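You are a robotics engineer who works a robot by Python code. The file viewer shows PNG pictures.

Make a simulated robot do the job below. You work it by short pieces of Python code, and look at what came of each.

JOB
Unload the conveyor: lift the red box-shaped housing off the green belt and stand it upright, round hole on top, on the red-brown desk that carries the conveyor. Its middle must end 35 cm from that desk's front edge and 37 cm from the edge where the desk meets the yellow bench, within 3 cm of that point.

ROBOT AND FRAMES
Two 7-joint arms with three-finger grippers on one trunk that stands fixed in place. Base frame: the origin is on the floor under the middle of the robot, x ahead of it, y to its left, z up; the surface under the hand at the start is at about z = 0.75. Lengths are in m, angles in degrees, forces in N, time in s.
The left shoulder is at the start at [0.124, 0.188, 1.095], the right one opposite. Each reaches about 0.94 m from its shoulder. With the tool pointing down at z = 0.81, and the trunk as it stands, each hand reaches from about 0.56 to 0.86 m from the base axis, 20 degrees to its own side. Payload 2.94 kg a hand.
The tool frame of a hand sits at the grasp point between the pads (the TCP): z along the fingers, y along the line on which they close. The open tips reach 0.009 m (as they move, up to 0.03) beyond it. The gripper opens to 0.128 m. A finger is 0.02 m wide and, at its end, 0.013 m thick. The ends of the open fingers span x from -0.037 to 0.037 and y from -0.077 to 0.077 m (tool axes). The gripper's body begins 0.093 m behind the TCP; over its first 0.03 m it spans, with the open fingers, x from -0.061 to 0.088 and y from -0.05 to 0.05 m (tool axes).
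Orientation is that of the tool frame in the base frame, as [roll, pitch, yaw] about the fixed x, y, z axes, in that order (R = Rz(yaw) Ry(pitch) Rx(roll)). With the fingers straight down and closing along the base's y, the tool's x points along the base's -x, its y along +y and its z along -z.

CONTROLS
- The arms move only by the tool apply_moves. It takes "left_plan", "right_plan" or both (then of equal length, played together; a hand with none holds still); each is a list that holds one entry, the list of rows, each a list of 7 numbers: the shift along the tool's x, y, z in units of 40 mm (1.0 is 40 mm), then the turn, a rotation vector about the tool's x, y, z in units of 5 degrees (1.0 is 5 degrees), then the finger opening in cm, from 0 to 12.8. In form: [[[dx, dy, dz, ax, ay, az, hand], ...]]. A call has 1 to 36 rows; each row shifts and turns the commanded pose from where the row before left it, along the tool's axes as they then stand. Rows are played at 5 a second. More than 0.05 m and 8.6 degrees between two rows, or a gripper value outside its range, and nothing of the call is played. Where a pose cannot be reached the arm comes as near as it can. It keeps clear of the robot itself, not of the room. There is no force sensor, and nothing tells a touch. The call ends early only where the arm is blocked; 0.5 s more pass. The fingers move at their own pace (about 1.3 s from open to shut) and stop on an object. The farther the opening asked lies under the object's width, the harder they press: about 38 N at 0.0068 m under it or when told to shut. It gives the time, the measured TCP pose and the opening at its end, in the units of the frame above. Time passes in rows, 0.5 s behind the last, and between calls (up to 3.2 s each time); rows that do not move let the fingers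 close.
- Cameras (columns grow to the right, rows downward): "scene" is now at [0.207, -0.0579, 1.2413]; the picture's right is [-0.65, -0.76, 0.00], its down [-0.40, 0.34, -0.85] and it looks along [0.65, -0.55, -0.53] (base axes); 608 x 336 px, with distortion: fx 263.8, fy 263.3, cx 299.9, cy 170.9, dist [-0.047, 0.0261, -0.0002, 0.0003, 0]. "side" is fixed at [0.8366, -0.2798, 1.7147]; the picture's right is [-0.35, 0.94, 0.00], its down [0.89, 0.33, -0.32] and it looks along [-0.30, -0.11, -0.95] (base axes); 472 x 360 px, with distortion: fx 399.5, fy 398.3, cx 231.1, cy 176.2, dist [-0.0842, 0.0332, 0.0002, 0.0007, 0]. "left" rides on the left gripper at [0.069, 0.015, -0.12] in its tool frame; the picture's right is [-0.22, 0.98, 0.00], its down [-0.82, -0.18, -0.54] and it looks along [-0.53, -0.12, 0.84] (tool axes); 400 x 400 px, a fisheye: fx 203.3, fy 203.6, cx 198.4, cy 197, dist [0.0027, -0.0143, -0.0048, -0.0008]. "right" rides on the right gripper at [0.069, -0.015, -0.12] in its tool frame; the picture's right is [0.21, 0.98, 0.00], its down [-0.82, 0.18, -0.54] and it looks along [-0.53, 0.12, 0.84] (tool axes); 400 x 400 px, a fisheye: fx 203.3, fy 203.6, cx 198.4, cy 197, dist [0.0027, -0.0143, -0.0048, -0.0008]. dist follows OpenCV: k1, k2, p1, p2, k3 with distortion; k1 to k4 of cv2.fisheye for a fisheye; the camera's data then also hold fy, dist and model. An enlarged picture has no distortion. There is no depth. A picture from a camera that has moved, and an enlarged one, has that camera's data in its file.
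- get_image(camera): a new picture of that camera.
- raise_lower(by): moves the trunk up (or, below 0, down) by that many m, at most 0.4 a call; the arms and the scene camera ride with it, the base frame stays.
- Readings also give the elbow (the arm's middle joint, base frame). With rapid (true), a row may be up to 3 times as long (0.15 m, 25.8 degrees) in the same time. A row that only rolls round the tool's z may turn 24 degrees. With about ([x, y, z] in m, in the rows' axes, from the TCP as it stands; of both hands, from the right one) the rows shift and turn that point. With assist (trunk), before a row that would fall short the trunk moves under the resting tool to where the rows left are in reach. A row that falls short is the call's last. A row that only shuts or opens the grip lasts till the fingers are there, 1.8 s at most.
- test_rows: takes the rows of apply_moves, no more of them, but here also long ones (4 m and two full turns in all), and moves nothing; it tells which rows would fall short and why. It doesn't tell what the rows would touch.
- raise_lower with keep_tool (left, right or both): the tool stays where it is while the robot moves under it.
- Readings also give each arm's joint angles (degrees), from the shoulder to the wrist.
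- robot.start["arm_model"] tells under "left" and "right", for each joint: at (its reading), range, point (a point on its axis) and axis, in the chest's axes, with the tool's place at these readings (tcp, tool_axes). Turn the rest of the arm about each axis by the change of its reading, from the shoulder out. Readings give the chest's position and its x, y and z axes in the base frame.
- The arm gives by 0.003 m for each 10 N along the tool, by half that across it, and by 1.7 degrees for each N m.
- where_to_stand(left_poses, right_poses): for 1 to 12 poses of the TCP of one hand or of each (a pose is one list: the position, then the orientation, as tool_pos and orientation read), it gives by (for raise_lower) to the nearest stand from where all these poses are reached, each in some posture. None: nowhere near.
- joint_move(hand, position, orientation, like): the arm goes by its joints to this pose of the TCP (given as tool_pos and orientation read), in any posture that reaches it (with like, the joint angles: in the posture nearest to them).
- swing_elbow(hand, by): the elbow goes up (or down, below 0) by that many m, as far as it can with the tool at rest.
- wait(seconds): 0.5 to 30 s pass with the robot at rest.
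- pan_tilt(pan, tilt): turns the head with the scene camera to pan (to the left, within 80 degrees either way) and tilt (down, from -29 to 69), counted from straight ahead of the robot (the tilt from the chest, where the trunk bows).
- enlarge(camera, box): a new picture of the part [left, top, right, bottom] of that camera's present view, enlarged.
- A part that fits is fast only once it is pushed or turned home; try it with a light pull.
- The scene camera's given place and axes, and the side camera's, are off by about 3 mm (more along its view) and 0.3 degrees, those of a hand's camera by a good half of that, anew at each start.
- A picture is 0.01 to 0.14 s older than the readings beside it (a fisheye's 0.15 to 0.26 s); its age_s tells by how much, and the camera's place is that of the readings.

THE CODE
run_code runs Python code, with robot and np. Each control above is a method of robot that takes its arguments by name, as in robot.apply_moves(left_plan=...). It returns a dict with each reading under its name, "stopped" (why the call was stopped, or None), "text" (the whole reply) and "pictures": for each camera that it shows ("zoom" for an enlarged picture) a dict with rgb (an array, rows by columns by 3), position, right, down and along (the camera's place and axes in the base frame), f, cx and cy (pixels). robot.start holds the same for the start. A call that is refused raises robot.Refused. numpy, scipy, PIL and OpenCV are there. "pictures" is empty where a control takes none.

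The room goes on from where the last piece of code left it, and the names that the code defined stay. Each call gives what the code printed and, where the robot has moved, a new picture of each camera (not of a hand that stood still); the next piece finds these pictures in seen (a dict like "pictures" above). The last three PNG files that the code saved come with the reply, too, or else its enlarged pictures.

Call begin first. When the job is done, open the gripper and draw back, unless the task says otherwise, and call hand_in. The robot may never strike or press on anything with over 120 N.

Request:
begin()

```text
The code runs in /workdir/runs/start0.
t: 0.0
left_tool_pos: [0.4795, -0.0911, 1.0804]
left_orientation: [180.0, 0.1, -179.9]
left_opening: 0.1281
left_joint angles: [132.5, 37.8, -52.6, 98.7, -74.4, 113.7, -84.3]
left_elbow: [0.4811, 0.2132, 1.1773]
right_tool_pos: [0.4509, -0.5034, 1.0834]
right_orientation: [180.0, -0.1, -179.8]
right_opening: 0.1279
right_joint angles: [-25.2, 102.8, 86.8, 91.7, 104.0, -115.2, 13.8]
right_elbow: [0.1506, -0.5435, 1.1708]
trunk travel left (down, up): [-0.289, 0.258]
chest position: [0.0749, -0.0009, 1.0874]
chest axes: [[0.8184, 0.0002, -0.5747], [-0.0002, 1.0, 0.0], [0.5747, 0.0001, 0.8184]]
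head pan, tilt: [-40.3, 31.9]
at 0 s; pictures: scene, right, left, side
```

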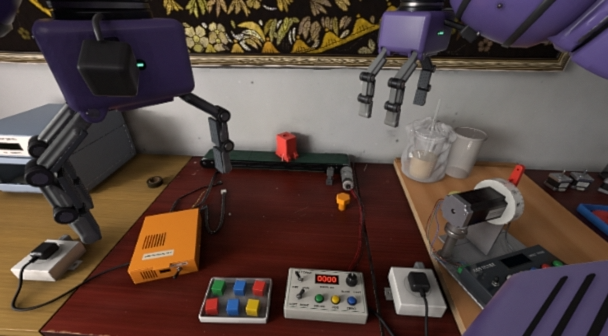

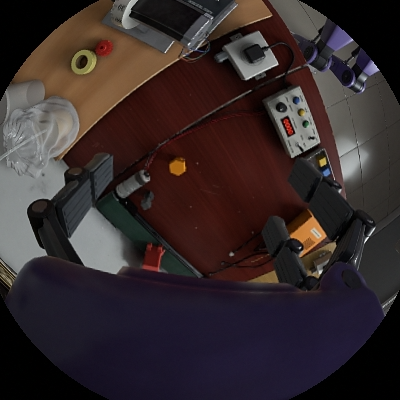

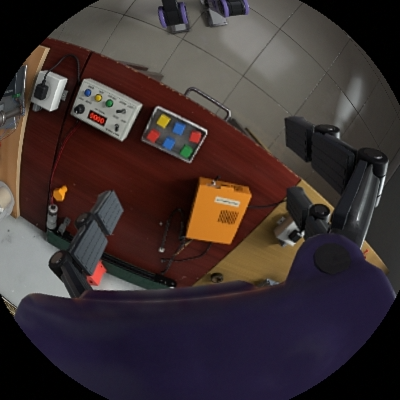

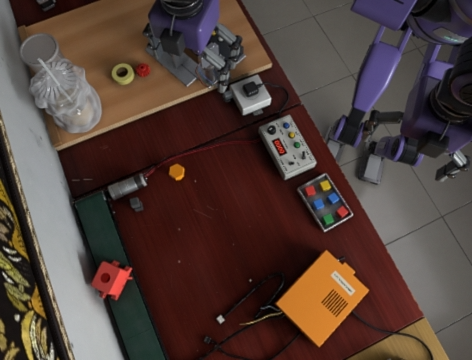

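```python
import numpy as np, cv2
from PIL import Image
print(robot.start.keys())
for k,v in robot.start['pictures'].items():
    print(k,{a:b for a,b in v.items() if a!='rgb'})
print(robot.start['arm_model'])
def save(p,name,s=1):
    im=Image.fromarray(p['rgb'] if isinstance(p,dict) else p)
    if s!=1: im=im.resize((int(im.width*s),int(im.height*s)),Image.BICUBIC)
    im.save(name)
r=robot.enlarge(camera='scene',box=[250,120,330,180]); z1=r['pictures']['zoom']; print(r['text']); print(z1['rgb'].shape,{a:b for a,b in z1.items() if a!='rgb'})
r=robot.enlarge(camera='side',box=[70,240,150,320]); z2=r['pictures']['zoom']
save(z1,'a.png');save(z2,'b.png');save(robot.start['pictures']['side'],'c.png',2.5)
```

```text
dict_keys(['stopped', 'text', 't', 'left_tool_pos', 'left_orientation', 'left_opening', 'left_joint angles', 'left_elbow', 'right_tool_pos', 'right_orientation', 'right_opening', 'right_joint angles', 'right_elbow', 'trunk travel left (down, up)', 'chest position', 'chest axes', 'head pan, tilt', 'pictures', 'arm_model'])
scene {'position': array([ 0.207 , -0.0579,  1.2413]), 'right': array([-0.6464, -0.763 ,  0.    ]), 'down': array([-0.403 ,  0.3415, -0.8491]), 'along': array([ 0.6478, -0.5489, -0.5283]), 'f': 263.8, 'cx': 299.9, 'cy': 170.9, 'fy': 263.3, 'dist': array([-0.047 ,  0.0261, -0.0002,  0.0003,  0.    ]), 'model': 'radial', 'age_s': 0.088}
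right {'position': array([ 0.3797, -0.5196,  1.2028]), 'right': array([-2.149e-01,  9.766e-01, -2.000e-04]), 'down': array([0.8226, 0.1811, 0.5392]), 'along': array([ 0.5266,  0.1157, -0.8422]), 'f': 203.3, 'cx': 198.4, 'cy': 197.0, 'fy': 203.6, 'dist': array([ 0.0027, -0.0143, -0.0048, -0.0008]), 'model': 'fisheye', 'age_s': 0.189}
left {'position': array([ 0.4105, -0.0764,  1.1987]), 'right': array([ 2.148e-01,  9.767e-01, -7.000e-04]), 'down': array([ 0.8214, -0.1802,  0.5411]), 'along': array([ 0.5284, -0.1169, -0.8409]), 'f': 203.3, 'cx': 198.4, 'cy': 197.0, 'fy': 203.6, 'dist': array([ 0.0027, -0.0143, -0.0048, -0.0008]), 'model': 'fisheye', 'age_s': 0.186}
side {'position': array([ 0.8366, -0.2798,  1.7147]), 'right': array([-0.3491,  0.9371,  0.    ]), 'down': array([ 0.8877,  0.3307, -0.3205]), 'along': array([-0.3003, -0.1119, -0.9473]), 'f': 399.5, 'cx': 231.1, 'cy': 176.2, 'fy': 398.3, 'dist': array([-0.0842,  0.0332,  0.0002,  0.0007,  0.    ]), 'model': 'radial', 'age_s': 0.074}
{'left': {'at': [132.46, 37.79, -52.62, 98.68, -74.41, 113.71, -84.27], 'range': [[-66.0, 170.0], [-23.0, 147.0], [-147.0, 147.0], [2.0, 144.0], [-164.0, 164.0], [-115.0, 115.0], [-172.0, 172.0]], 'point': [[0.02, 0.1256, 0.0], [0.0359, 0.1879, 0.0345], [0.1113, 0.2042, 0.1118], [0.2809, 0.2142, 0.3043], [0.2684, 0.1166, 0.3578], [0.1986, -0.0915, 0.4211], [0.2302, -0.0915, 0.3761]], 'axis': [[0.0, -0.9553, -0.2955], [-0.6751, -0.218, 0.7047], [-0.6905, -0.1495, -0.7077], [0.6941, -0.4122, -0.5902], [0.3055, 0.911, -0.2771], [0.8144, -0.0992, 0.5718], [-0.5746, 0.0001, 0.8184]], 'slides': [False, False, False, False, False, False, False], 'tcp': [0.3354, -0.0915, 0.2263], 'tool_axes': [[-0.8184, -0.0007, -0.5746], [-0.0005, 1.0, -0.0005], [0.5746, -0.0001, -0.8184]]}, 'right': {'at':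 [-25.19, 102.84, 86.83, 91.71, 104.0, -115.17, 13.76], 'range': [[-66.0, 170.0], [-23.0, 147.0], [-147.0, 147.0], [2.0, 144.0], [-164.0, 164.0], [-115.0, 115.0], [-172.0, 172.0]], 'point': [[0.02, -0.1256, 0.0], [0.0108, -0.198, 0.002], [0.0073, -0.3042, 0.027], [0.0139, -0.5463, 0.1123], [0.0644, -0.5533, 0.212], [0.1728, -0.504, 0.407], [0.2044, -0.5039, 0.362]], 'axis': [[0.0, -0.9553, 0.2955], [-0.9049, 0.1258, 0.4066], [-0.0322, -0.9729, 0.2292], [-0.88, 0.1363, 0.4549], [0.4746, 0.2159, 0.8533], [0.1954, -0.9711, 0.137], [0.575, 0.0002, -0.8182]], 'slides': [False, False, False, False, False, False, False], 'tcp': [0.3096, -0.5039, 0.2123], 'tool_axes': [[-0.8182, -0.0008, -0.575], [-0.0008, 1.0, -0.0003], [0.575, 0.0002, -0.8182]]}}
5.51 times; it has an f, cx and cy of its own
(333, 608, 3) {'position': array([ 0.207 , -0.0579,  1.2413]), 'right': array([-0.6464, -0.763 ,  0.    ]), 'down': array([-0.403 ,  0.3415, -0.8491]), 'along': array([ 0.6478, -0.5489, -0.5283]), 'f': 1454.2, 'cx': 358.9, 'cy': 282.1, 'age_s': 0.088}
at 0 s; pictures: a.png, b.png, c.png
```

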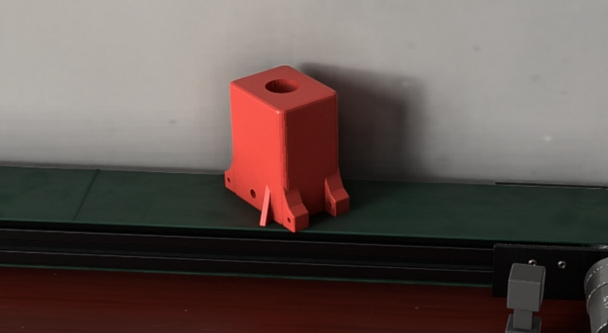

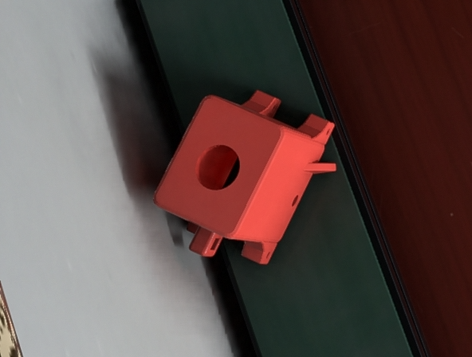

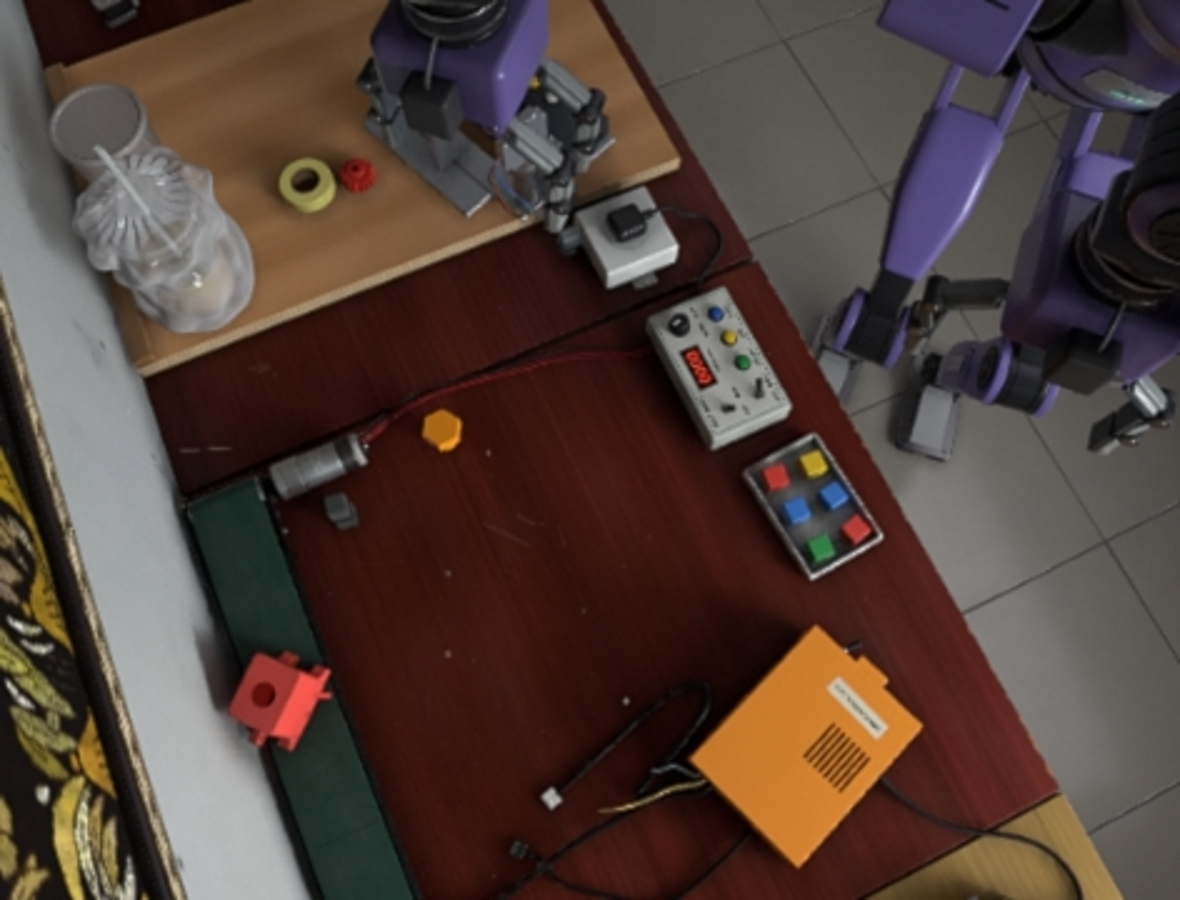

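```python
from scipy.spatial.transform import Rotation as Rot
def ray(p,u,v):
    fx=p['f']; fy=p.get('fy',fx)
    K=np.array([[fx,0,p['cx']],[0,fy,p['cy']],[0,0,1.]])
    pt=np.array([[[u,v]]],float)
    if 'dist' in p and p.get('model')=='fisheye':
        x,y=cv2.fisheye.undistortPoints(pt,K,np.array(p['dist'],float))[0,0]
    elif 'dist' in p:
        x,y=cv2.undistortPointsIter(pt,K,np.array(p['dist'],float),None,None,(3,100,1e-9))[0,0]
    else:
        x,y=(u-p['cx'])/fx,(v-p['cy'])/fy
    d=x*np.array(p['right'])+y*np.array(p['down'])+np.array(p['along'])
    return np.array(p['position']),d/np.linalg.norm(d)
def onz(p,u,v,z):
    o,d=ray(p,u,v); return o+d*(z-o[2])/d[2]
def proj(p,X):
    X=np.atleast_2d(np.array(X,float))-np.array(p['position'])
    C=np.stack([X@p['right'],X@p['down'],X@p['along']],1)
    fx=p['f']; fy=p.get('fy',fx)
    K=np.array([[fx,0,p['cx']],[0,fy,p['cy']],[0,0,1.]])
    if p.get('model')=='fisheye':
        return cv2.fisheye.projectPoints(C[None],np.zeros(3),np.zeros(3),K,np.array(p['dist'],float))[0][0]
    return cv2.projectPoints(C,np.zeros(3),np.zeros(3),K,np.array(p.get('dist',np.zeros(5)),float))[0][:,0]
def tri(*obs):
    A=np.zeros((3,3));b=np.zeros(3);R=[]
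    for p,u,v in obs:
        o,d=ray(p,u,v);M=np.eye(3)-np.outer(d,d);A+=M;b+=M@o;R.append((o,M))
    X=np.linalg.solve(A,b)
    return X,[round(float(np.linalg.norm(M@(X-o))),4) for o,M in R]
np.set_printoptions(precision=4,suppress=True)
S=robot.start['pictures']
print('hole',tri((z1,282,86),(z2,218,167)))
for a,b in [((231,82),(236,238)),((283,111),(283,128)),((337,93),(207,94)),((285,64),(153,203))]:
    print(tri((z1,*a),(z2,*b)))
def zoom(cam,box):
    return robot.enlarge(camera=cam,box=box)['pictures']['zoom']
z3=zoom('side',[380,280,472,360]); z4=zoom('scene',[0,230,180,336]); z5=zoom('side',[250,50,350,150])
save(z3,'a.png');save(z4,'b.png');save(z5,'c.png')
```

```text
hole (array([ 0.8678, -0.5505,  0.8701]), [0.0043, 0.0043])
(array([ 0.8938, -0.5292,  0.8698]), [0.0054, 0.0054])
(array([ 0.8403, -0.5297,  0.8693]), [0.0045, 0.0045])
(array([ 0.8388, -0.5707,  0.8695]), [0.004, 0.004])
(array([ 0.8935, -0.5724,  0.87  ]), [0.0045, 0.0045])
at 0 s; pictures: a.png, b.png, c.png
```

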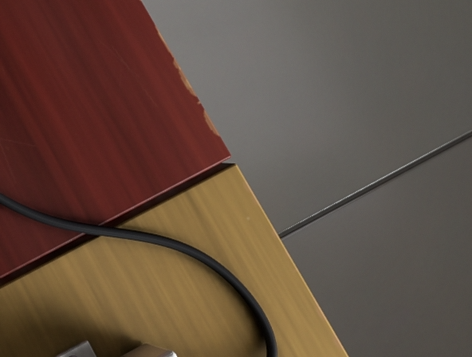

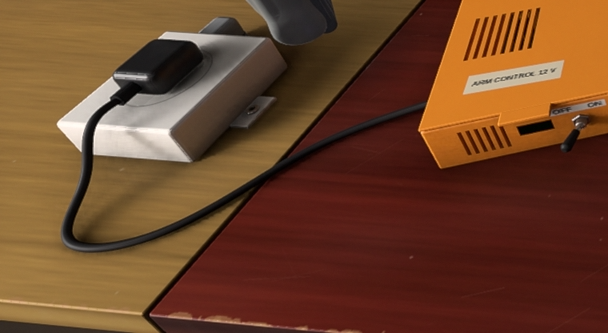

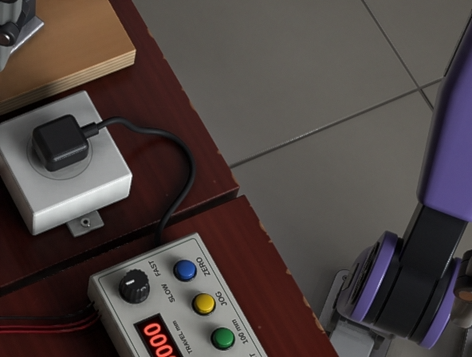

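```python
print(tri((z3,230,157),(z4,149,316)))
for z in (0.75,):
    print('A side',onz(z3,230,157,z),'A scene',onz(z4,149,316,z))
    print('B side',onz(z5,246,195,z))
    print('seam side',onz(z3,0,277,z),'scene',onz(z4,424,0,z))
z6=zoom('scene',[130,130,250,240]); z7=zoom('scene',[300,130,420,240]); z8=zoom('side',[50,140,200,260])
save(z6,'a.png');save(z7,'b.png');save(z8,'c.png')
```

```text
(array([0.6965, 0.1448, 0.7483]), [0.0033, 0.0033])
A side [0.6967 0.1477 0.75  ] A scene [0.6935 0.1406 0.75  ]
B side [ 0.2666 -0.2815  0.75  ]
seam side [0.7997 0.0445 0.75  ] scene [ 0.8759 -0.0369  0.75  ]
at 0 s; pictures: a.png, b.png, c.png
```

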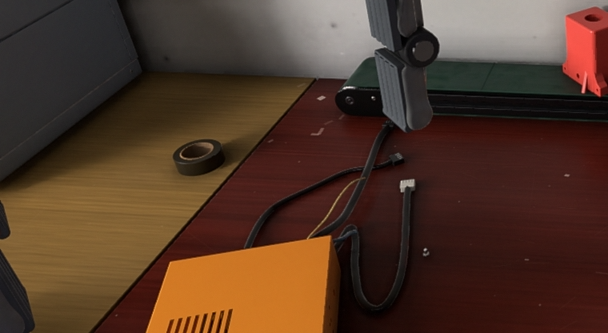

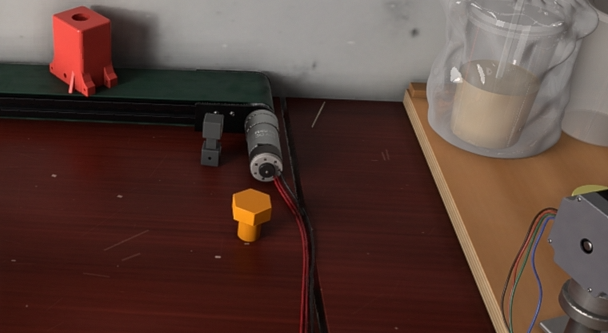

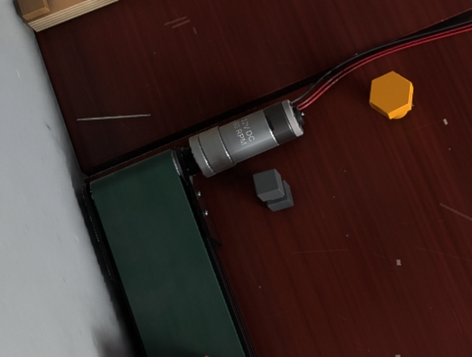

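```python
A=np.array([0.6955,0.1445,0.75]); 
print('backleft',onz(z6,316,79,.75),'backright',onz(z7,284,97,.75),onz(z8,85,177,.75),tri((z7,284,97),(z8,85,177)))
print('wall/bench',onz(z6,143,71,.75),'wall right',onz(z7,403,101,.75),onz(z8,36,31,.75))
print('hex',tri((z7,251,200),(z8,391,94)))
print('feet', tri((z1,294,232),(z2,334,124)),tri((z1,263,225),(z2,336,168)),tri((z1,336,216),(z2,279,100)), tri((z1,224,186),(z2,269,263)))
e1=np.array([-0.709,-0.705,0]);e2=np.array([0.705,-0.709,0])
def dk(X): X=np.array(X)-A; return np.array([X@e1,X@e2,X[2]+.75])
for X in [onz(z6,316,79,.75),onz(z7,284,97,.75),onz(z8,85,177,.75),onz(z6,143,71,.75),onz(z7,403,101,.75),[0.867,-0.551,.87],[0.8935,-0.5724,.87]]: print(dk(X))
z9=zoom('scene',[150,20,400,190]); z10=zoom('side',[0,150,200,360])
save(z9,'a.png',1.5);save(z10,'b.png',2)
```

```text
backleft [ 1.1624 -0.3215  0.75  ] backright [ 0.7267 -0.7624  0.75  ] [ 0.7293 -0.7461  0.75  ] (array([ 0.7255, -0.7511,  0.752 ]), [0.0065, 0.0065])
wall/bench [ 1.333  -0.1544  0.75  ] wall right [ 0.6252 -0.867   0.75  ] [ 0.6238 -0.8509  0.75  ]
hex (array([ 0.577 , -0.522 ,  0.7935]), [0.0046, 0.0046])
feet (array([ 0.8298, -0.5277,  0.7917]), [0.0042, 0.0042]) (array([ 0.8496, -0.5179,  0.7916]), [0.0049, 0.0049]) (array([ 0.8286, -0.5603,  0.7917]), [0.0043, 0.0043]) (array([ 0.9051, -0.529 ,  0.7929]), [0.0041, 0.0041])
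[-0.0025  0.6596  0.75  ]
[0.6173 0.665  0.75  ]
[0.6039 0.6553 0.75  ]
[-0.2412  0.6614  0.75  ]
[0.763  0.6675 0.75  ]
[0.3687 0.614  0.87  ]
[0.365  0.6479 0.87  ]
at 0 s; pictures: a.png, b.png
```

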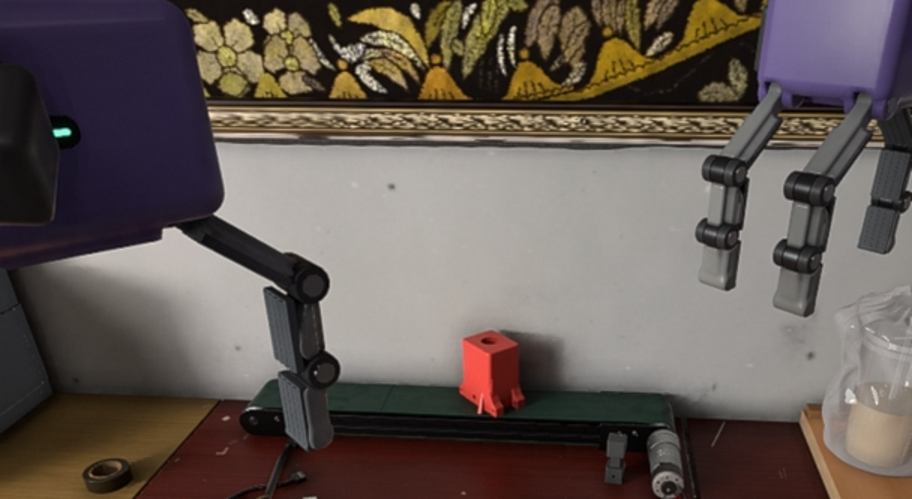

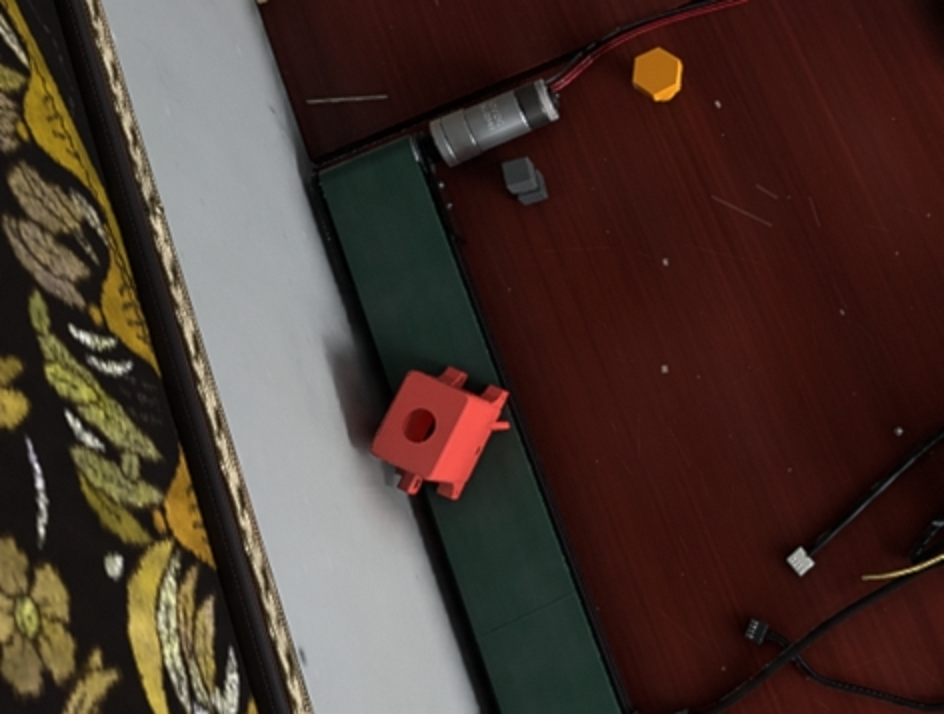

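```python
st=dict(robot.start)
def upd(r):
    global st
    for k,v in r.items():
        if k not in('pictures',): st[k]=v
    return r
def Rof(e): return Rot.from_euler('xyz',e,degrees=True)
def pose(h='right'): return np.array(st[h+'_tool_pos'],float),Rof(st[h+'_orientation'])
def tiltR(th,yaw=0):
    t=np.radians(th)
    M=np.array([[-np.cos(t),0,-np.sin(t)],[0,1,0],[np.sin(t),0,-np.cos(t)]]).T
    return Rot.from_euler('z',yaw,degrees=True)*Rot.from_matrix(M)
def rows_to(p0,R0,p1,R1,g,step=0.02,astep=4,n=None):
    p1=np.array(p1,float); rv=(R0.inv()*R1).as_rotvec()
    if n is None: n=max(1,int(np.ceil(max(np.linalg.norm(p1-p0)/step,np.degrees(np.linalg.norm(rv))/astep))))
    rows=[]
    for i in range(n):
        Ri=R0*Rot.from_rotvec(rv*i/n)
        d=Ri.inv().apply((p1-p0)/n)/0.04
        rows.append([*map(float,d),*map(float,np.degrees(rv)/n/5),float(g)])
    return rows
def show(h='right'):
    print('t',st.get('t'),'stopped',st.get('stopped'),st[h+'_tool_pos'],st[h+'_orientation'],'open',st[h+'_opening'],'J',st[h+'_joint angles'],'elbow',st[h+'_elbow'])
def go(p1,R1,g,h='right',**k):
    p0,R0=pose(h); rows=rows_to(p0,R0,p1,R1 if R1 is not None else R0,g,**k)
    r=upd(robot.apply_moves(**{h+'_plan':[rows]})); show(h); return r
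Rg=tiltR(45); eg=Rg.as_euler('xyz',degrees=True); print(eg)
poses=[[0.853,-0.551,0.86,*eg],[0.853,-0.551,0.90,*eg],[0.79,-0.551,0.93,*eg],[0.667,-0.364,0.818,*eg],[0.667,-0.364,0.92,*eg]]
poses=[list(map(float,p)) for p in poses]
print(robot.where_to_stand(right_poses=poses)['text'])
p0,R0=pose()
rows=rows_to(p0,R0,[0.70,-0.53,1.0],Rg,12.8)
rows+=rows_to(np.array([0.70,-0.53,1.0]),Rg,[0.79,-0.551,0.93],Rg,12.8,step=.04)
rows+=rows_to(np.array([0.79,-0.551,0.93]),Rg,[0.853,-0.551,0.86],Rg,12.8,step=.04)
rows+=rows_to(np.array([0.853,-0.551,0.86]),Rg,[0.667,-0.364,0.9],Rg,12.8,step=.04)
rows+=rows_to(np.array([0.667,-0.364,0.9]),Rg,[0.667,-0.364,0.818],Rg,12.8,step=.04)
print(len(rows),robot.test_rows(right_plan=[rows])['text'])
```

```text
[180.  45. 180.]
by: None
30 right hand would fall short: row 20 (row 20: joint 1, 2 at its end (1 is at the shoulder); short by 0.012 m and 0.0 degrees; another posture of the arm reaches the last pose; with assist the robot looks for a place from which the rows are in reach)
at 0 s; pictures: scene, side
```

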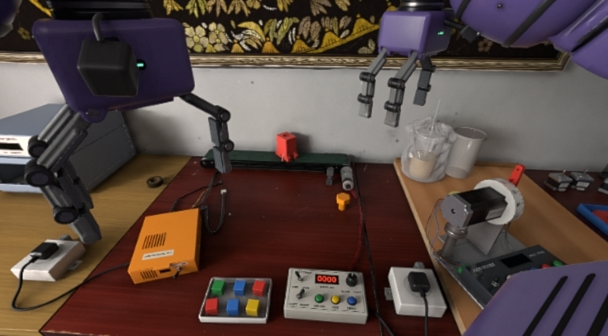

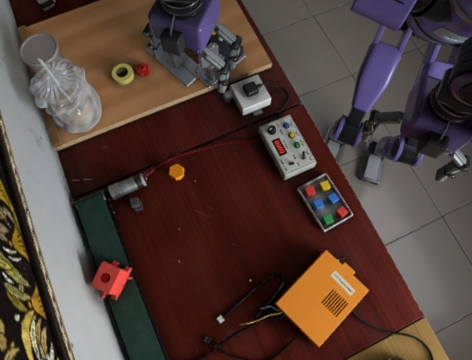

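```python
for p in poses: print(p[:3],robot.where_to_stand(right_poses=[p])['text'])
for th in (35,45,50,55,60,70,80):
    e=tiltR(th).as_euler('xyz',degrees=True)
    print(th,robot.where_to_stand(right_poses=[[0.853,-0.551,0.86,*map(float,e)]])['text'],robot.where_to_stand(right_poses=[[0.853,-0.551,0.89,*map(float,e)]])['text'])
```

```text
[0.853, -0.551, 0.86] by: -0.2
[0.853, -0.551, 0.9] by: None
[0.79, -0.551, 0.93] by: -0.1
[0.667, -0.364, 0.818] by: 0.0
[0.667, -0.364, 0.92] by: 0.0
35 by: None by: None
45 by: -0.2 by: None
50 by: -0.2 by: -0.2
55 by: -0.2 by: -0.2
60 by: -0.2 by: -0.2
70 by: -0.2 by: -0.2
80 by: -0.2 by: -0.2
at 0 s; pictures: scene, side
```

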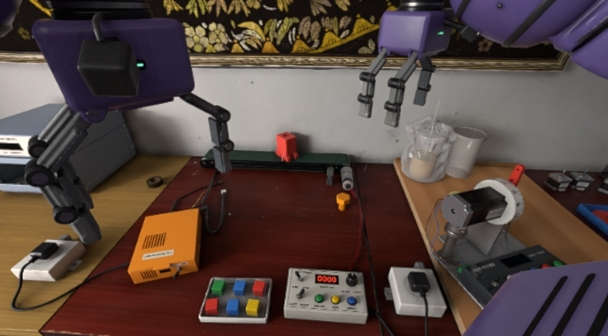

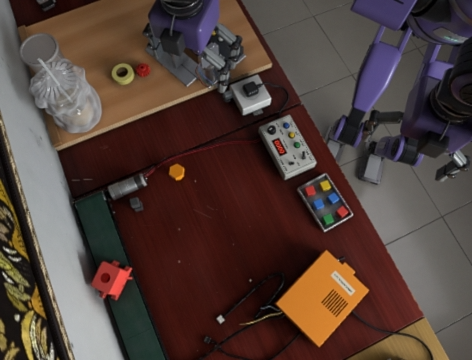

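```python
from scipy.optimize import least_squares
AM=robot.start['arm_model']
def chest():
    return np.array(st['chest position'],float),np.array(st['chest axes'],float).T
def fk(q,h='right',ch=None,allp=False):
    m=AM[h]; R=np.eye(3); t=np.zeros(3); pts=[]
    for i in range(7):
        a=np.array(m['axis'][i]);p=np.array(m['point'][i])
        pts.append(R@p+t)
        Ri=Rot.from_rotvec(a/np.linalg.norm(a)*np.radians(q[i]-m['at'][i])).as_matrix()
        t=R@(p-Ri@p)+t; R=R@Ri
    c,C=ch if ch is not None else chest()
    P=C@(R@np.array(m['tcp'])+t)+c; M=C@R@np.array(m['tool_axes']).T
    if allp: return P,M,np.array([C@p+c for p in pts])
    return P,M
P,M,pts=fk(st['right_joint angles'],allp=True);print(P,M,pts)
def ik(p,R,q0,h='right',ch=None,w=0.0):
    rg=np.array(AM[h]['range']); mid=rg.mean(1); half=(rg[:,1]-rg[:,0])/2
    def f(q):
        P,M=fk(q,h,ch)
        return np.r_[(P-p)*100,Rot.from_matrix(M.T@R.as_matrix()).as_rotvec()*30,w*((q-mid)/half)**3]
    s=least_squares(f,np.clip(q0,rg[:,0]+1,rg[:,1]-1),bounds=(rg[:,0],rg[:,1]),max_nfev=80)
    return s.x,np.linalg.norm(f(s.x)[:6])
rng=np.random.default_rng(0)
rg=np.array(AM['right']['range'])
for th in (50,60,70):
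  for k in range(5):
    q,e=ik(np.array([0.853,-0.551,0.86]),tiltR(th),rng.uniform(rg[:,0],rg[:,1]),w=0.05)
    print(th,q.round(0),round(e,2),fk(q,allp=True)[2][3])
```

```text
[ 0.45   -0.5051  1.0829] [[-1.0001  0.0006 -0.0007]
 [ 0.0006  1.      0.0005]
 [ 0.0007  0.0004 -1.0001]] [[ 0.0913 -0.1265  1.0759]
 [ 0.0849 -0.1989  1.0828]
 [ 0.0964 -0.3051  1.1053]
 [ 0.1507 -0.5473  1.1712]
 [ 0.2494 -0.5543  1.2237]
 [ 0.4502 -0.5052  1.3209]
 [ 0.4502 -0.5051  1.2659]]
50 [ 107.   58. -128.    2.    8.   48.  129.] 3.64 [ 0.4296 -0.3821  1.028 ]
50 [  95.   83.  -71.   60.  -90.   27. -172.] 2.52 [ 0.3316 -0.4916  1.0787]
50 [107.  32.  92.  51. -23. -69. -65.] 0.0 [ 0.4674 -0.2818  1.0022]
50 [-65. 147.  61.  30. -12.  28. 136.] 0.0 [ 0.3716 -0.4188  1.0964]
50 [  78.   50.   25.   50. -142.   64.  153.] 0.0 [ 0.3799 -0.4017  0.9291]
60 [ -57.  147.   34.   42. -122.  -20.  -95.] 0.0 [ 0.37   -0.4197  1.1204]
60 [  89.   84.  -69.   62.  -90.   13. -172.] 1.51 [ 0.3185 -0.5002  1.0682]
60 [ 122.   80. -129.   57. -136.  -11. -100.] 0.0 [ 0.3608 -0.4647  1.1358]
60 [ 122.   80. -129.   57. -136.  -11. -100.] 0.0 [ 0.3608 -0.4647  1.1358]
60 [ 71.  73. -26.  56.  83. -30. -11.] 0.0 [ 0.3153 -0.4898  0.992 ]
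70 [ 66.  74. -28.  59.  91. -15. -16.] 0.0 [ 0.2988 -0.4976  0.9831]
70 [ 87.  84. -73.  60.  32.   4.  68.] 0.0 [ 0.3167 -0.5007  1.058 ]
70 [  65.   48.   23.   59. -123.   42.  148.] 0.0 [ 0.3269 -0.4166  0.8757]
70 [119.  35. 130.  60. 157.  62.  75.] 0.0 [ 0.4787 -0.2751  1.0642]
70 [119.  35. 130.  60. 157.  62.  75.] 0.0 [ 0.4787 -0.2751  1.0642]
at 0 s; pictures: none, as the robot has not moved
```

```python
za=zoom('scene',[400,140,608,336]); zb=zoom('right',[60,0,280,110]); zc=zoom('side',[110,0,290,120])
save(za,'a.png',1.5);save(zb,'b.png',2);save(zc,'c.png',2)
```

```text
at 0 s; pictures: a.png, b.png, c.png
```

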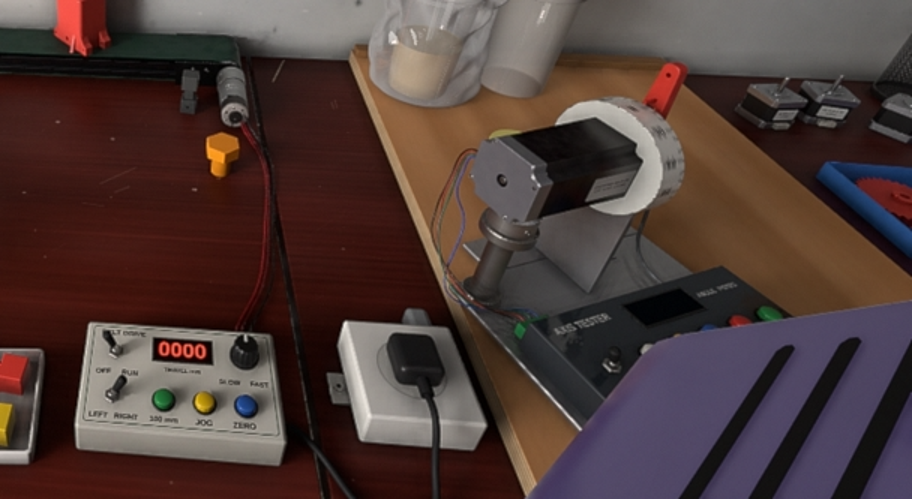

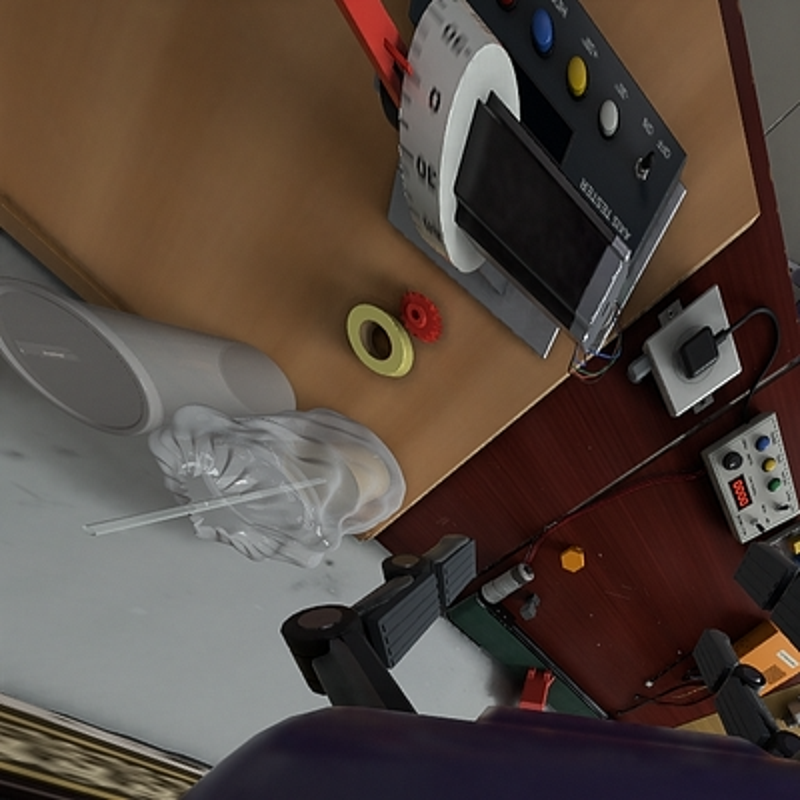

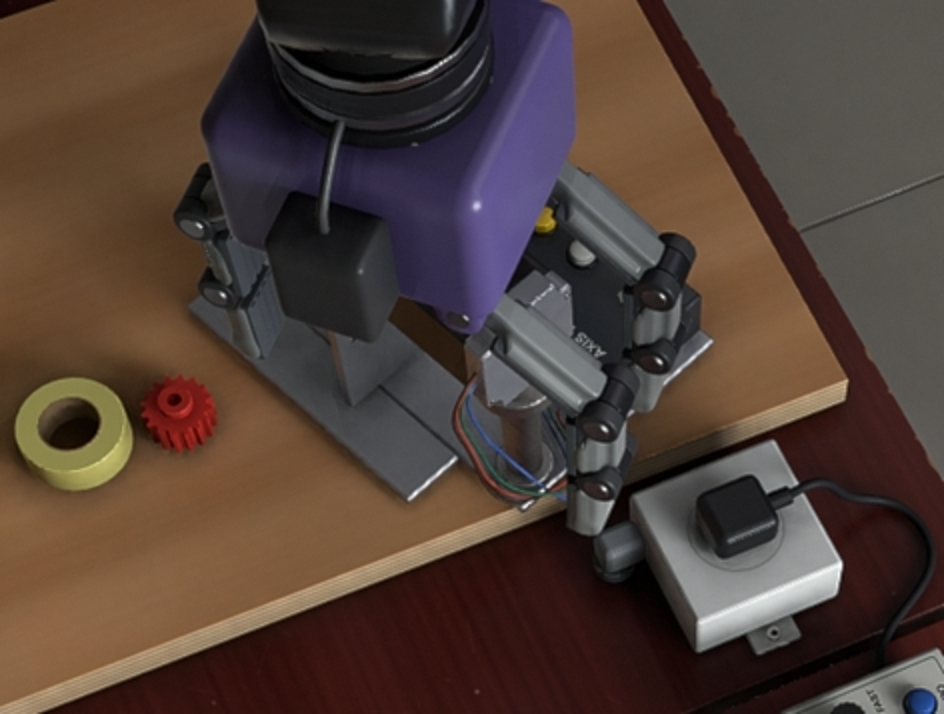

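```python
print('motor corner',tri((za,597/1.5,118/1.5),(zb,478/2,100/2)),tri((za,540/1.5,168/1.5),(zb,615/2,243/2)),tri((za,497/1.5,138/1.5),(zb,572/2,330/2)))
for z in (0.9,0.95,1.0): print(z,onz(za,675/1.5,65/1.5,z),proj(zb,onz(za,675/1.5,65/1.5,z))*2)
q0=np.array(st['right_joint angles'])
tgt=np.array([0.70,-0.48,1.0])
for seed in ([122,80,-129,57,-136,-11,-100],[100,85,-90,60,40,20,60],[100,85,-90,60,-140,-20,-120],[-25,103,87,92,104,-115,14],[-57,140,34,42,-122,-20,-95],[-57,140,34,42,60,20,85]):
    q,e=ik(tgt,tiltR(55),np.array(seed,float),w=0.05); print(q.round(0),round(e,2),fk(q,allp=True)[2][3])
    qg,e=ik(np.array([0.853,-0.551,0.86]),tiltR(55),q,w=0.0);print('   grasp',qg.round(0),round(e,2),fk(qg,allp=True)[2][3])
    qg,e=ik(np.array([0.667,-0.364,0.82]),tiltR(55),qg,w=0.0);print('   place',qg.round(0),round(e,2),fk(qg,allp=True)[2][3])
```

```text
motor corner (array([ 0.2739, -0.601 ,  0.9583]), [0.009, 0.009]) (array([ 0.2883, -0.5309,  0.9363]), [0.0017, 0.0017]) (array([ 0.3291, -0.5525,  0.9294]), [0.0012, 0.0012])
0.9 [ 0.277  -0.8634  0.9   ] [[55.3425 61.7029]]
0.95 [ 0.2668 -0.7454  0.95  ] [[168.9587   6.0925]]
1.0 [ 0.2565 -0.6274  1.    ] [[364.9029 -89.8141]]
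[  81.  115.  -54.  103. -100.   27. -147.] 0.0 [ 0.1772 -0.5357  1.1936]
   grasp [  92.   84.  -70.   62.  -90.   20. -172.] 1.98 [ 0.3244 -0.4965  1.0738]
   place [  75.  101.  -65.  119. -164.   36.  -89.] 0.0 [ 0.2328 -0.5389  1.1178]
[ 83. 115. -55. 103.  80. -27.  33.] 0.0 [ 0.1771 -0.536   1.1929]
   grasp [ 87.  80. -58.  54. 102. -26. -12.] 0.0 [ 0.3307 -0.4908  1.0521]
   place [ 67. 100. -56. 118.  18. -37.  88.] 0.0 [ 0.2287 -0.5411  1.109 ]
[  81.  115.  -54.  103. -100.   27. -147.] 0.0 [ 0.1772 -0.5357  1.1937]
   grasp [  92.   84.  -70.   62.  -90.   20. -172.] 1.98 [ 0.3244 -0.4965  1.0738]
   place [  75.  101.  -65.  119. -164.   36.  -89.] 0.0 [ 0.2328 -0.5389  1.1178]
[ 11. 102.  26.  99.  76. -38.  29.] 0.0 [ 0.1751 -0.5508  1.1338]
   grasp [-59. 147.  42.  37.  25.  21. 112.] 0.0 [ 0.3704 -0.4197  1.1145]
   place [-32. 125.  33. 113.   3. -32. 119.] 0.0 [ 0.2668 -0.4972  1.1888]
[  21.  139.  -20.  100. -116.   -2. -107.] 0.0 [ 0.2196 -0.4459  1.3133]
   grasp [ -59.  147.   40.   37. -153.  -21.  -68.] 0.0 [ 0.371  -0.419   1.1151]
   place [ -66.  119.   73.  111. -164.   33.  -83.] 0.83 [ 0.243  -0.5193  1.1512]
[ 22. 138. -20. 100.  46.   1.  90.] 0.0 [ 0.2175 -0.4497  1.3104]
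   grasp [-59. 147.  41.  37.  27.  21. 112.] 0.0 [ 0.371 -0.419  1.115]
   place [-32. 125.  33. 113.   3. -32. 119.] 0.0 [ 0.2672 -0.4968  1.1894]
at 0 s; pictures: none, as the robot has not moved
```

```python
r=go([0.66,-0.46,1.04],tiltR(55),6.0)
r=upd(robot.wait(seconds=1.0)); show(); print(st['chest position'],st['chest axes'])
```

```text
t 3.3 stopped None [0.6611, -0.4596, 1.0409] [-180.0, 55.2, 179.8] open 0.0596 J [-25.8, 100.5, 66.6, 106.4, 75.6, -42.4, 32.8] elbow [0.1408, -0.5533, 1.1582]
t 4.3 stopped None [0.6607, -0.4599, 1.041] [-180.0, 55.2, 179.8] open 0.0596 J [-25.8, 100.4, 66.6, 106.4, 75.6, -42.4, 32.7] elbow [0.1408, -0.5533, 1.1582]
[0.075, 0.0012, 1.0899] [[0.8192, 0.0, -0.5735], [0.0, 1.0, 0.0], [0.5735, 0.0, 0.8192]]
at 4 s; pictures: scene, right, side
```

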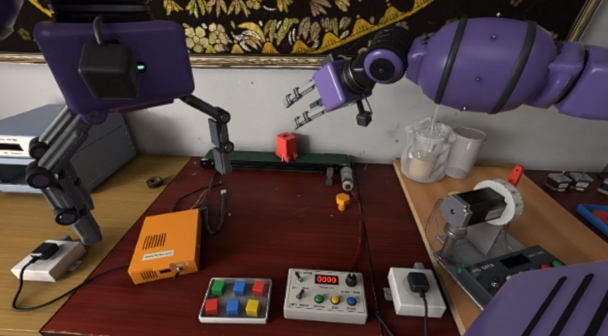

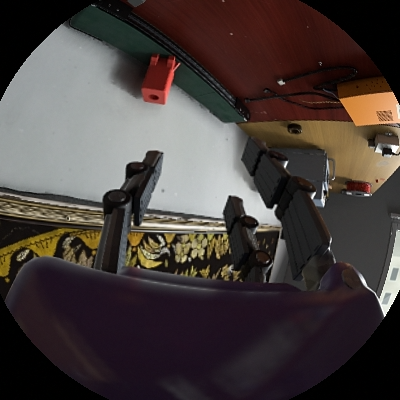

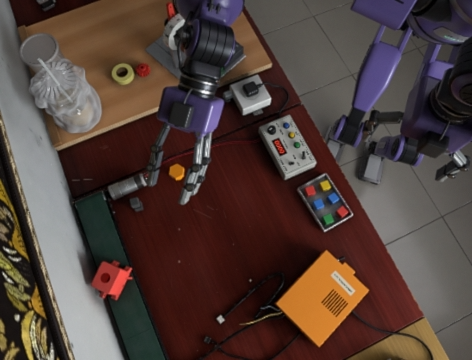

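```python
f1=zoom('scene',[275,40,385,135]); f2=zoom('side',[130,100,235,215]); f3=zoom('right',[110,30,210,130])
save(f1,'a.png',2);save(f2,'b.png',2);save(f3,'c.png',2)
```

```text
at 4 s; pictures: a.png, b.png, c.png
```

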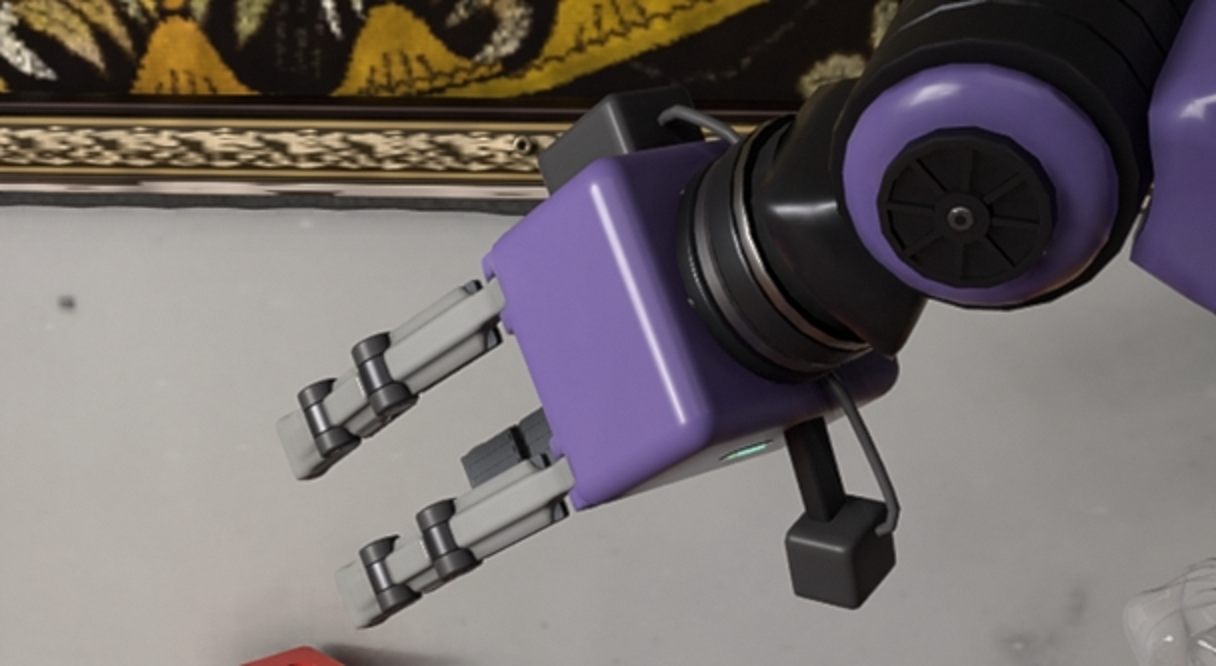

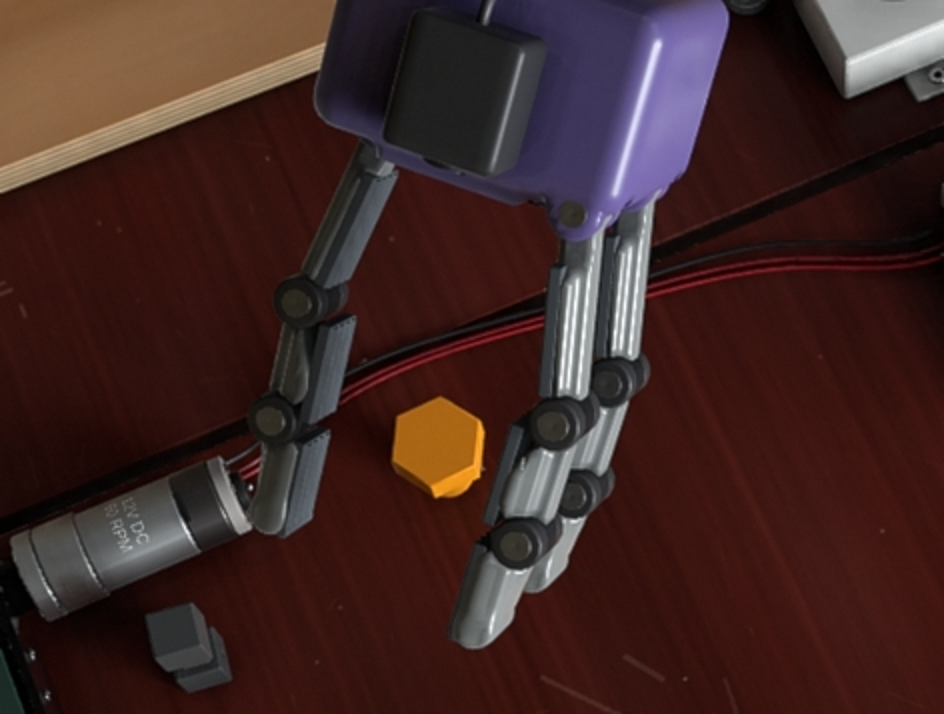

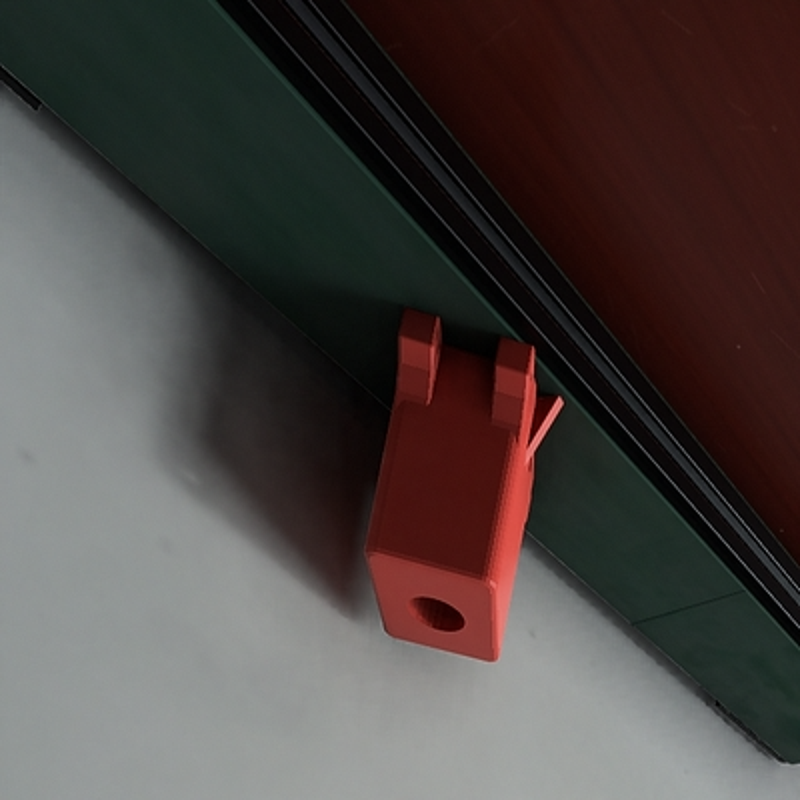

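```python
p0,R0=pose()
def totool(X): return R0.inv().apply(X-p0)
def onplane_tool(p,u,v,ax,val):
    o,d=ray(p,u,v); o=totool(o); d=R0.inv().apply(d); return o+d*(val-o[ax])/d[ax]
for n,(u,v),a in [('single tip pad',(283,535),-.01),('single tip back',(252,515),-.01),('pad root',(305,440),-.01),('knuckle',(272,421),-.012),('knuckle out',(248,415),-.012),('kn2',(297,301),-.012),('kn2 out',(274,295),-.012),('two tip',(449,637),-.037),('two kn',(515,545),-.039),('mid pad end',(483,520),-.037)]:
    print(n,onplane_tool(f2,u/2,v/2,0,a))
X,e=tri((f1,462/2,460/2),(f2,283/2,535/2));print(totool(X),e)
for uv in [(278,425),(303,479),(336,575),(360,629)]: print(onplane_tool(f1,uv[0]/2,uv[1]/2,1,0.04))
print('hole',tri((z1,282,86),(z2,218,167),(f3,437/2,613/2)),tri((z1,282,86),(f3,437/2,613/2)),tri((z2,218,167),(f3,437/2,613/2)))
for uv in [(366,553),(493,581),(498,661),(386,634),(437,613)]: print(onz(f3,uv[0]/2,uv[1]/2,0.87))
```

```text
single tip pad [-0.01   -0.027   0.0266]
single tip back [-0.01   -0.0375  0.0241]
pad root [-0.01   -0.0277 -0.0033]
knuckle [-0.012  -0.0379 -0.0061]
knuckle out [-0.012  -0.0452 -0.0053]
kn2 [-0.012  -0.0393 -0.0424]
kn2 out [-0.012  -0.0462 -0.0418]
two tip [-0.037   0.0349  0.0268]
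two kn [-0.039   0.0462 -0.0062]
mid pad end [-0.037   0.0352 -0.0091]
[-0.0084 -0.0303  0.0249] [0.0036, 0.0036]
[-0.0352  0.04    0.0188]
[-0.0151  0.04    0.0168]
[0.0186 0.04   0.0194]
[0.0387 0.04   0.0179]
hole (array([ 0.868 , -0.5515,  0.8681]), [0.0044, 0.0045, 0.0016]) (array([ 0.8599, -0.5502,  0.8725]), [0.0016, 0.0016]) (array([ 0.87  , -0.5505,  0.8647]), [0.0021, 0.0021])
[ 0.8344 -0.571   0.87  ]
[ 0.8325 -0.5281  0.87  ]
[ 0.8857 -0.5295  0.87  ]
[ 0.8853 -0.5733  0.87  ]
[ 0.8612 -0.5506  0.87  ]
at 4 s; pictures: none, as the robot has not moved
```

```python
q0=np.array(st['right_joint angles']); p0,R0=pose()
Rg=tiltR(55)
def ik_fix(p,R,q0,j,val):
    rg=np.array(AM['right']['range'])
    def f(q):
        P,M=fk(q); return np.r_[(P-p)*100,Rot.from_matrix(M.T@R.as_matrix()).as_rotvec()*30,(q[j]-val)*0.2]
    s=least_squares(f,q0,bounds=(rg[:,0],rg[:,1])); return s.x,np.linalg.norm(s.fun)
for j1 in (80,100,120):
    q,e=ik_fix(p0,Rg,np.array([j1,110,-60,105,80,-30,33.]),0,j1)
    print(q.round(0),round(e,2),fk(q,allp=True)[2][3])
    for s in np.linspace(0,1,6):
        P,M,pts=fk(q0+(q-q0)*s,allp=True); print('    ',P,pts[3],pts[5])
for j1 in (90,100,110,120,130):
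    q,e=ik_fix(np.array([0.847,-0.551,0.857]),Rg,np.array([j1,80,-80,55,100,-26,-10.]),0,j1)
    print('grasp',q.round(0),round(e,2),fk(q,allp=True)[2][3])
```

```text
[ 80. 123. -51. 111.  84. -28.  36.] 0.0 [ 0.139  -0.5236  1.2325]
     [ 0.6597 -0.4589  1.0418] [ 0.1406 -0.5508  1.1566] [ 0.4644 -0.4581  1.1778]
     [ 0.6799 -0.4035  1.017 ] [ 0.1736 -0.5442  1.1583] [ 0.4891 -0.4246  1.1577]
     [ 0.6903 -0.3735  1.0096] [ 0.1934 -0.5349  1.1763] [ 0.503  -0.4026  1.1535]
     [ 0.6918 -0.3765  1.0156] [ 0.1939 -0.5266  1.2019] [ 0.5045 -0.4014  1.1603]
     [ 0.6828 -0.4093  1.0297] [ 0.1743 -0.5225  1.2241] [ 0.4923 -0.4223  1.1716]
     [ 0.6607 -0.4599  1.041 ] [ 0.139  -0.5236  1.2325] [ 0.4658 -0.4599  1.1775]
[100. 121. -67. 112.  81. -33.  34.] 0.0 [ 0.138 -0.534  1.208]
     [ 0.6597 -0.4589  1.0418] [ 0.1406 -0.5508  1.1566] [ 0.4644 -0.4581  1.1778]
     [ 0.6803 -0.4053  1.0187] [ 0.1739 -0.545   1.1548] [ 0.4891 -0.4246  1.1591]
     [ 0.6916 -0.3778  1.0152] [ 0.1935 -0.5366  1.1713] [ 0.5031 -0.403   1.1582]
     [ 0.693  -0.3841  1.025 ] [ 0.1922 -0.5302  1.1945] [ 0.5037 -0.4031  1.168 ]
     [ 0.6825 -0.4175  1.0386] [ 0.171  -0.5292  1.2107] [ 0.4904 -0.4252  1.1788]
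     [ 0.6607 -0.4599  1.041 ] [ 0.138 -0.534  1.208] [ 0.4658 -0.4599  1.1775]
[120. 120. -84. 112.  78. -36.  33.] 0.0 [ 0.1382 -0.5402  1.1887]
     [ 0.6597 -0.4589  1.0418] [ 0.1406 -0.5508  1.1566] [ 0.4644 -0.4581  1.1778]
     [ 0.6816 -0.4055  1.02  ] [ 0.1756 -0.5452  1.1527] [ 0.4903 -0.4235  1.1602]
     [ 0.694  -0.3808  1.0208] [ 0.1952 -0.5368  1.1696] [ 0.5045 -0.402   1.1631]
     [ 0.6947 -0.3922  1.035 ] [ 0.1915 -0.5317  1.192 ] [ 0.5037 -0.4047  1.1764]
     [ 0.6819 -0.4274  1.0479] [ 0.1679 -0.5331  1.2024] [ 0.4885 -0.429   1.1864]
     [ 0.6607 -0.4599  1.041 ] [ 0.1382 -0.5402  1.1887] [ 0.4658 -0.4599  1.1775]
grasp [ 90.  82. -67.  56. 109. -22. -13.] 0.0 [ 0.3281 -0.4915  1.067 ]
grasp [100.  84. -85.  56. 124. -17. -20.] 0.0 [ 0.3355 -0.4868  1.0912]
grasp [ 110.   83. -103.   56.  144.  -14.  -33.] 0.0 [ 0.3447 -0.479   1.1127]
grasp [ 119.   82. -118.   57.  164.  -12.  -46.] 0.46 [ 0.3531 -0.4702  1.1319]
grasp [ 124.   82. -126.   59.  164.  -10.  -42.] 1.77 [ 0.3548 -0.4661  1.1475]
at 4 s; pictures: none, as the robot has not moved
```

```python
eg=[float(v) for v in Rg.as_euler('xyz',degrees=True)]
r=upd(robot.joint_move(hand='right',position=[0.66,-0.46,1.04],orientation=eg,like=[100,121,-67,112,81,-33,34])); show()
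G=np.array([0.847,-0.551,0.857]); zt=Rg.apply([0,0,1])
p0,R0=pose()
pre=G-0.09*zt
rows=rows_to(p0,R0,pre,Rg,5.8)+rows_to(pre,Rg,G,Rg,5.8)+rows_to(G,Rg,G+[-0.005,0.005,0.03],Rg,5.8)
print(pre,len(rows),robot.test_rows(right_plan=[rows])['text'])
```

```text
t 9.2 stopped None [0.6601, -0.46, 1.0408] [-179.9, 54.9, 180.0] open 0.0596 J [-2.5, 97.8, 44.2, 107.3, 72.6, -45.3, 32.1] elbow [0.1414, -0.5561, 1.1435]
[ 0.7733 -0.551   0.9086] 17 every row is in reach
at 9 s; pictures: scene, side
```

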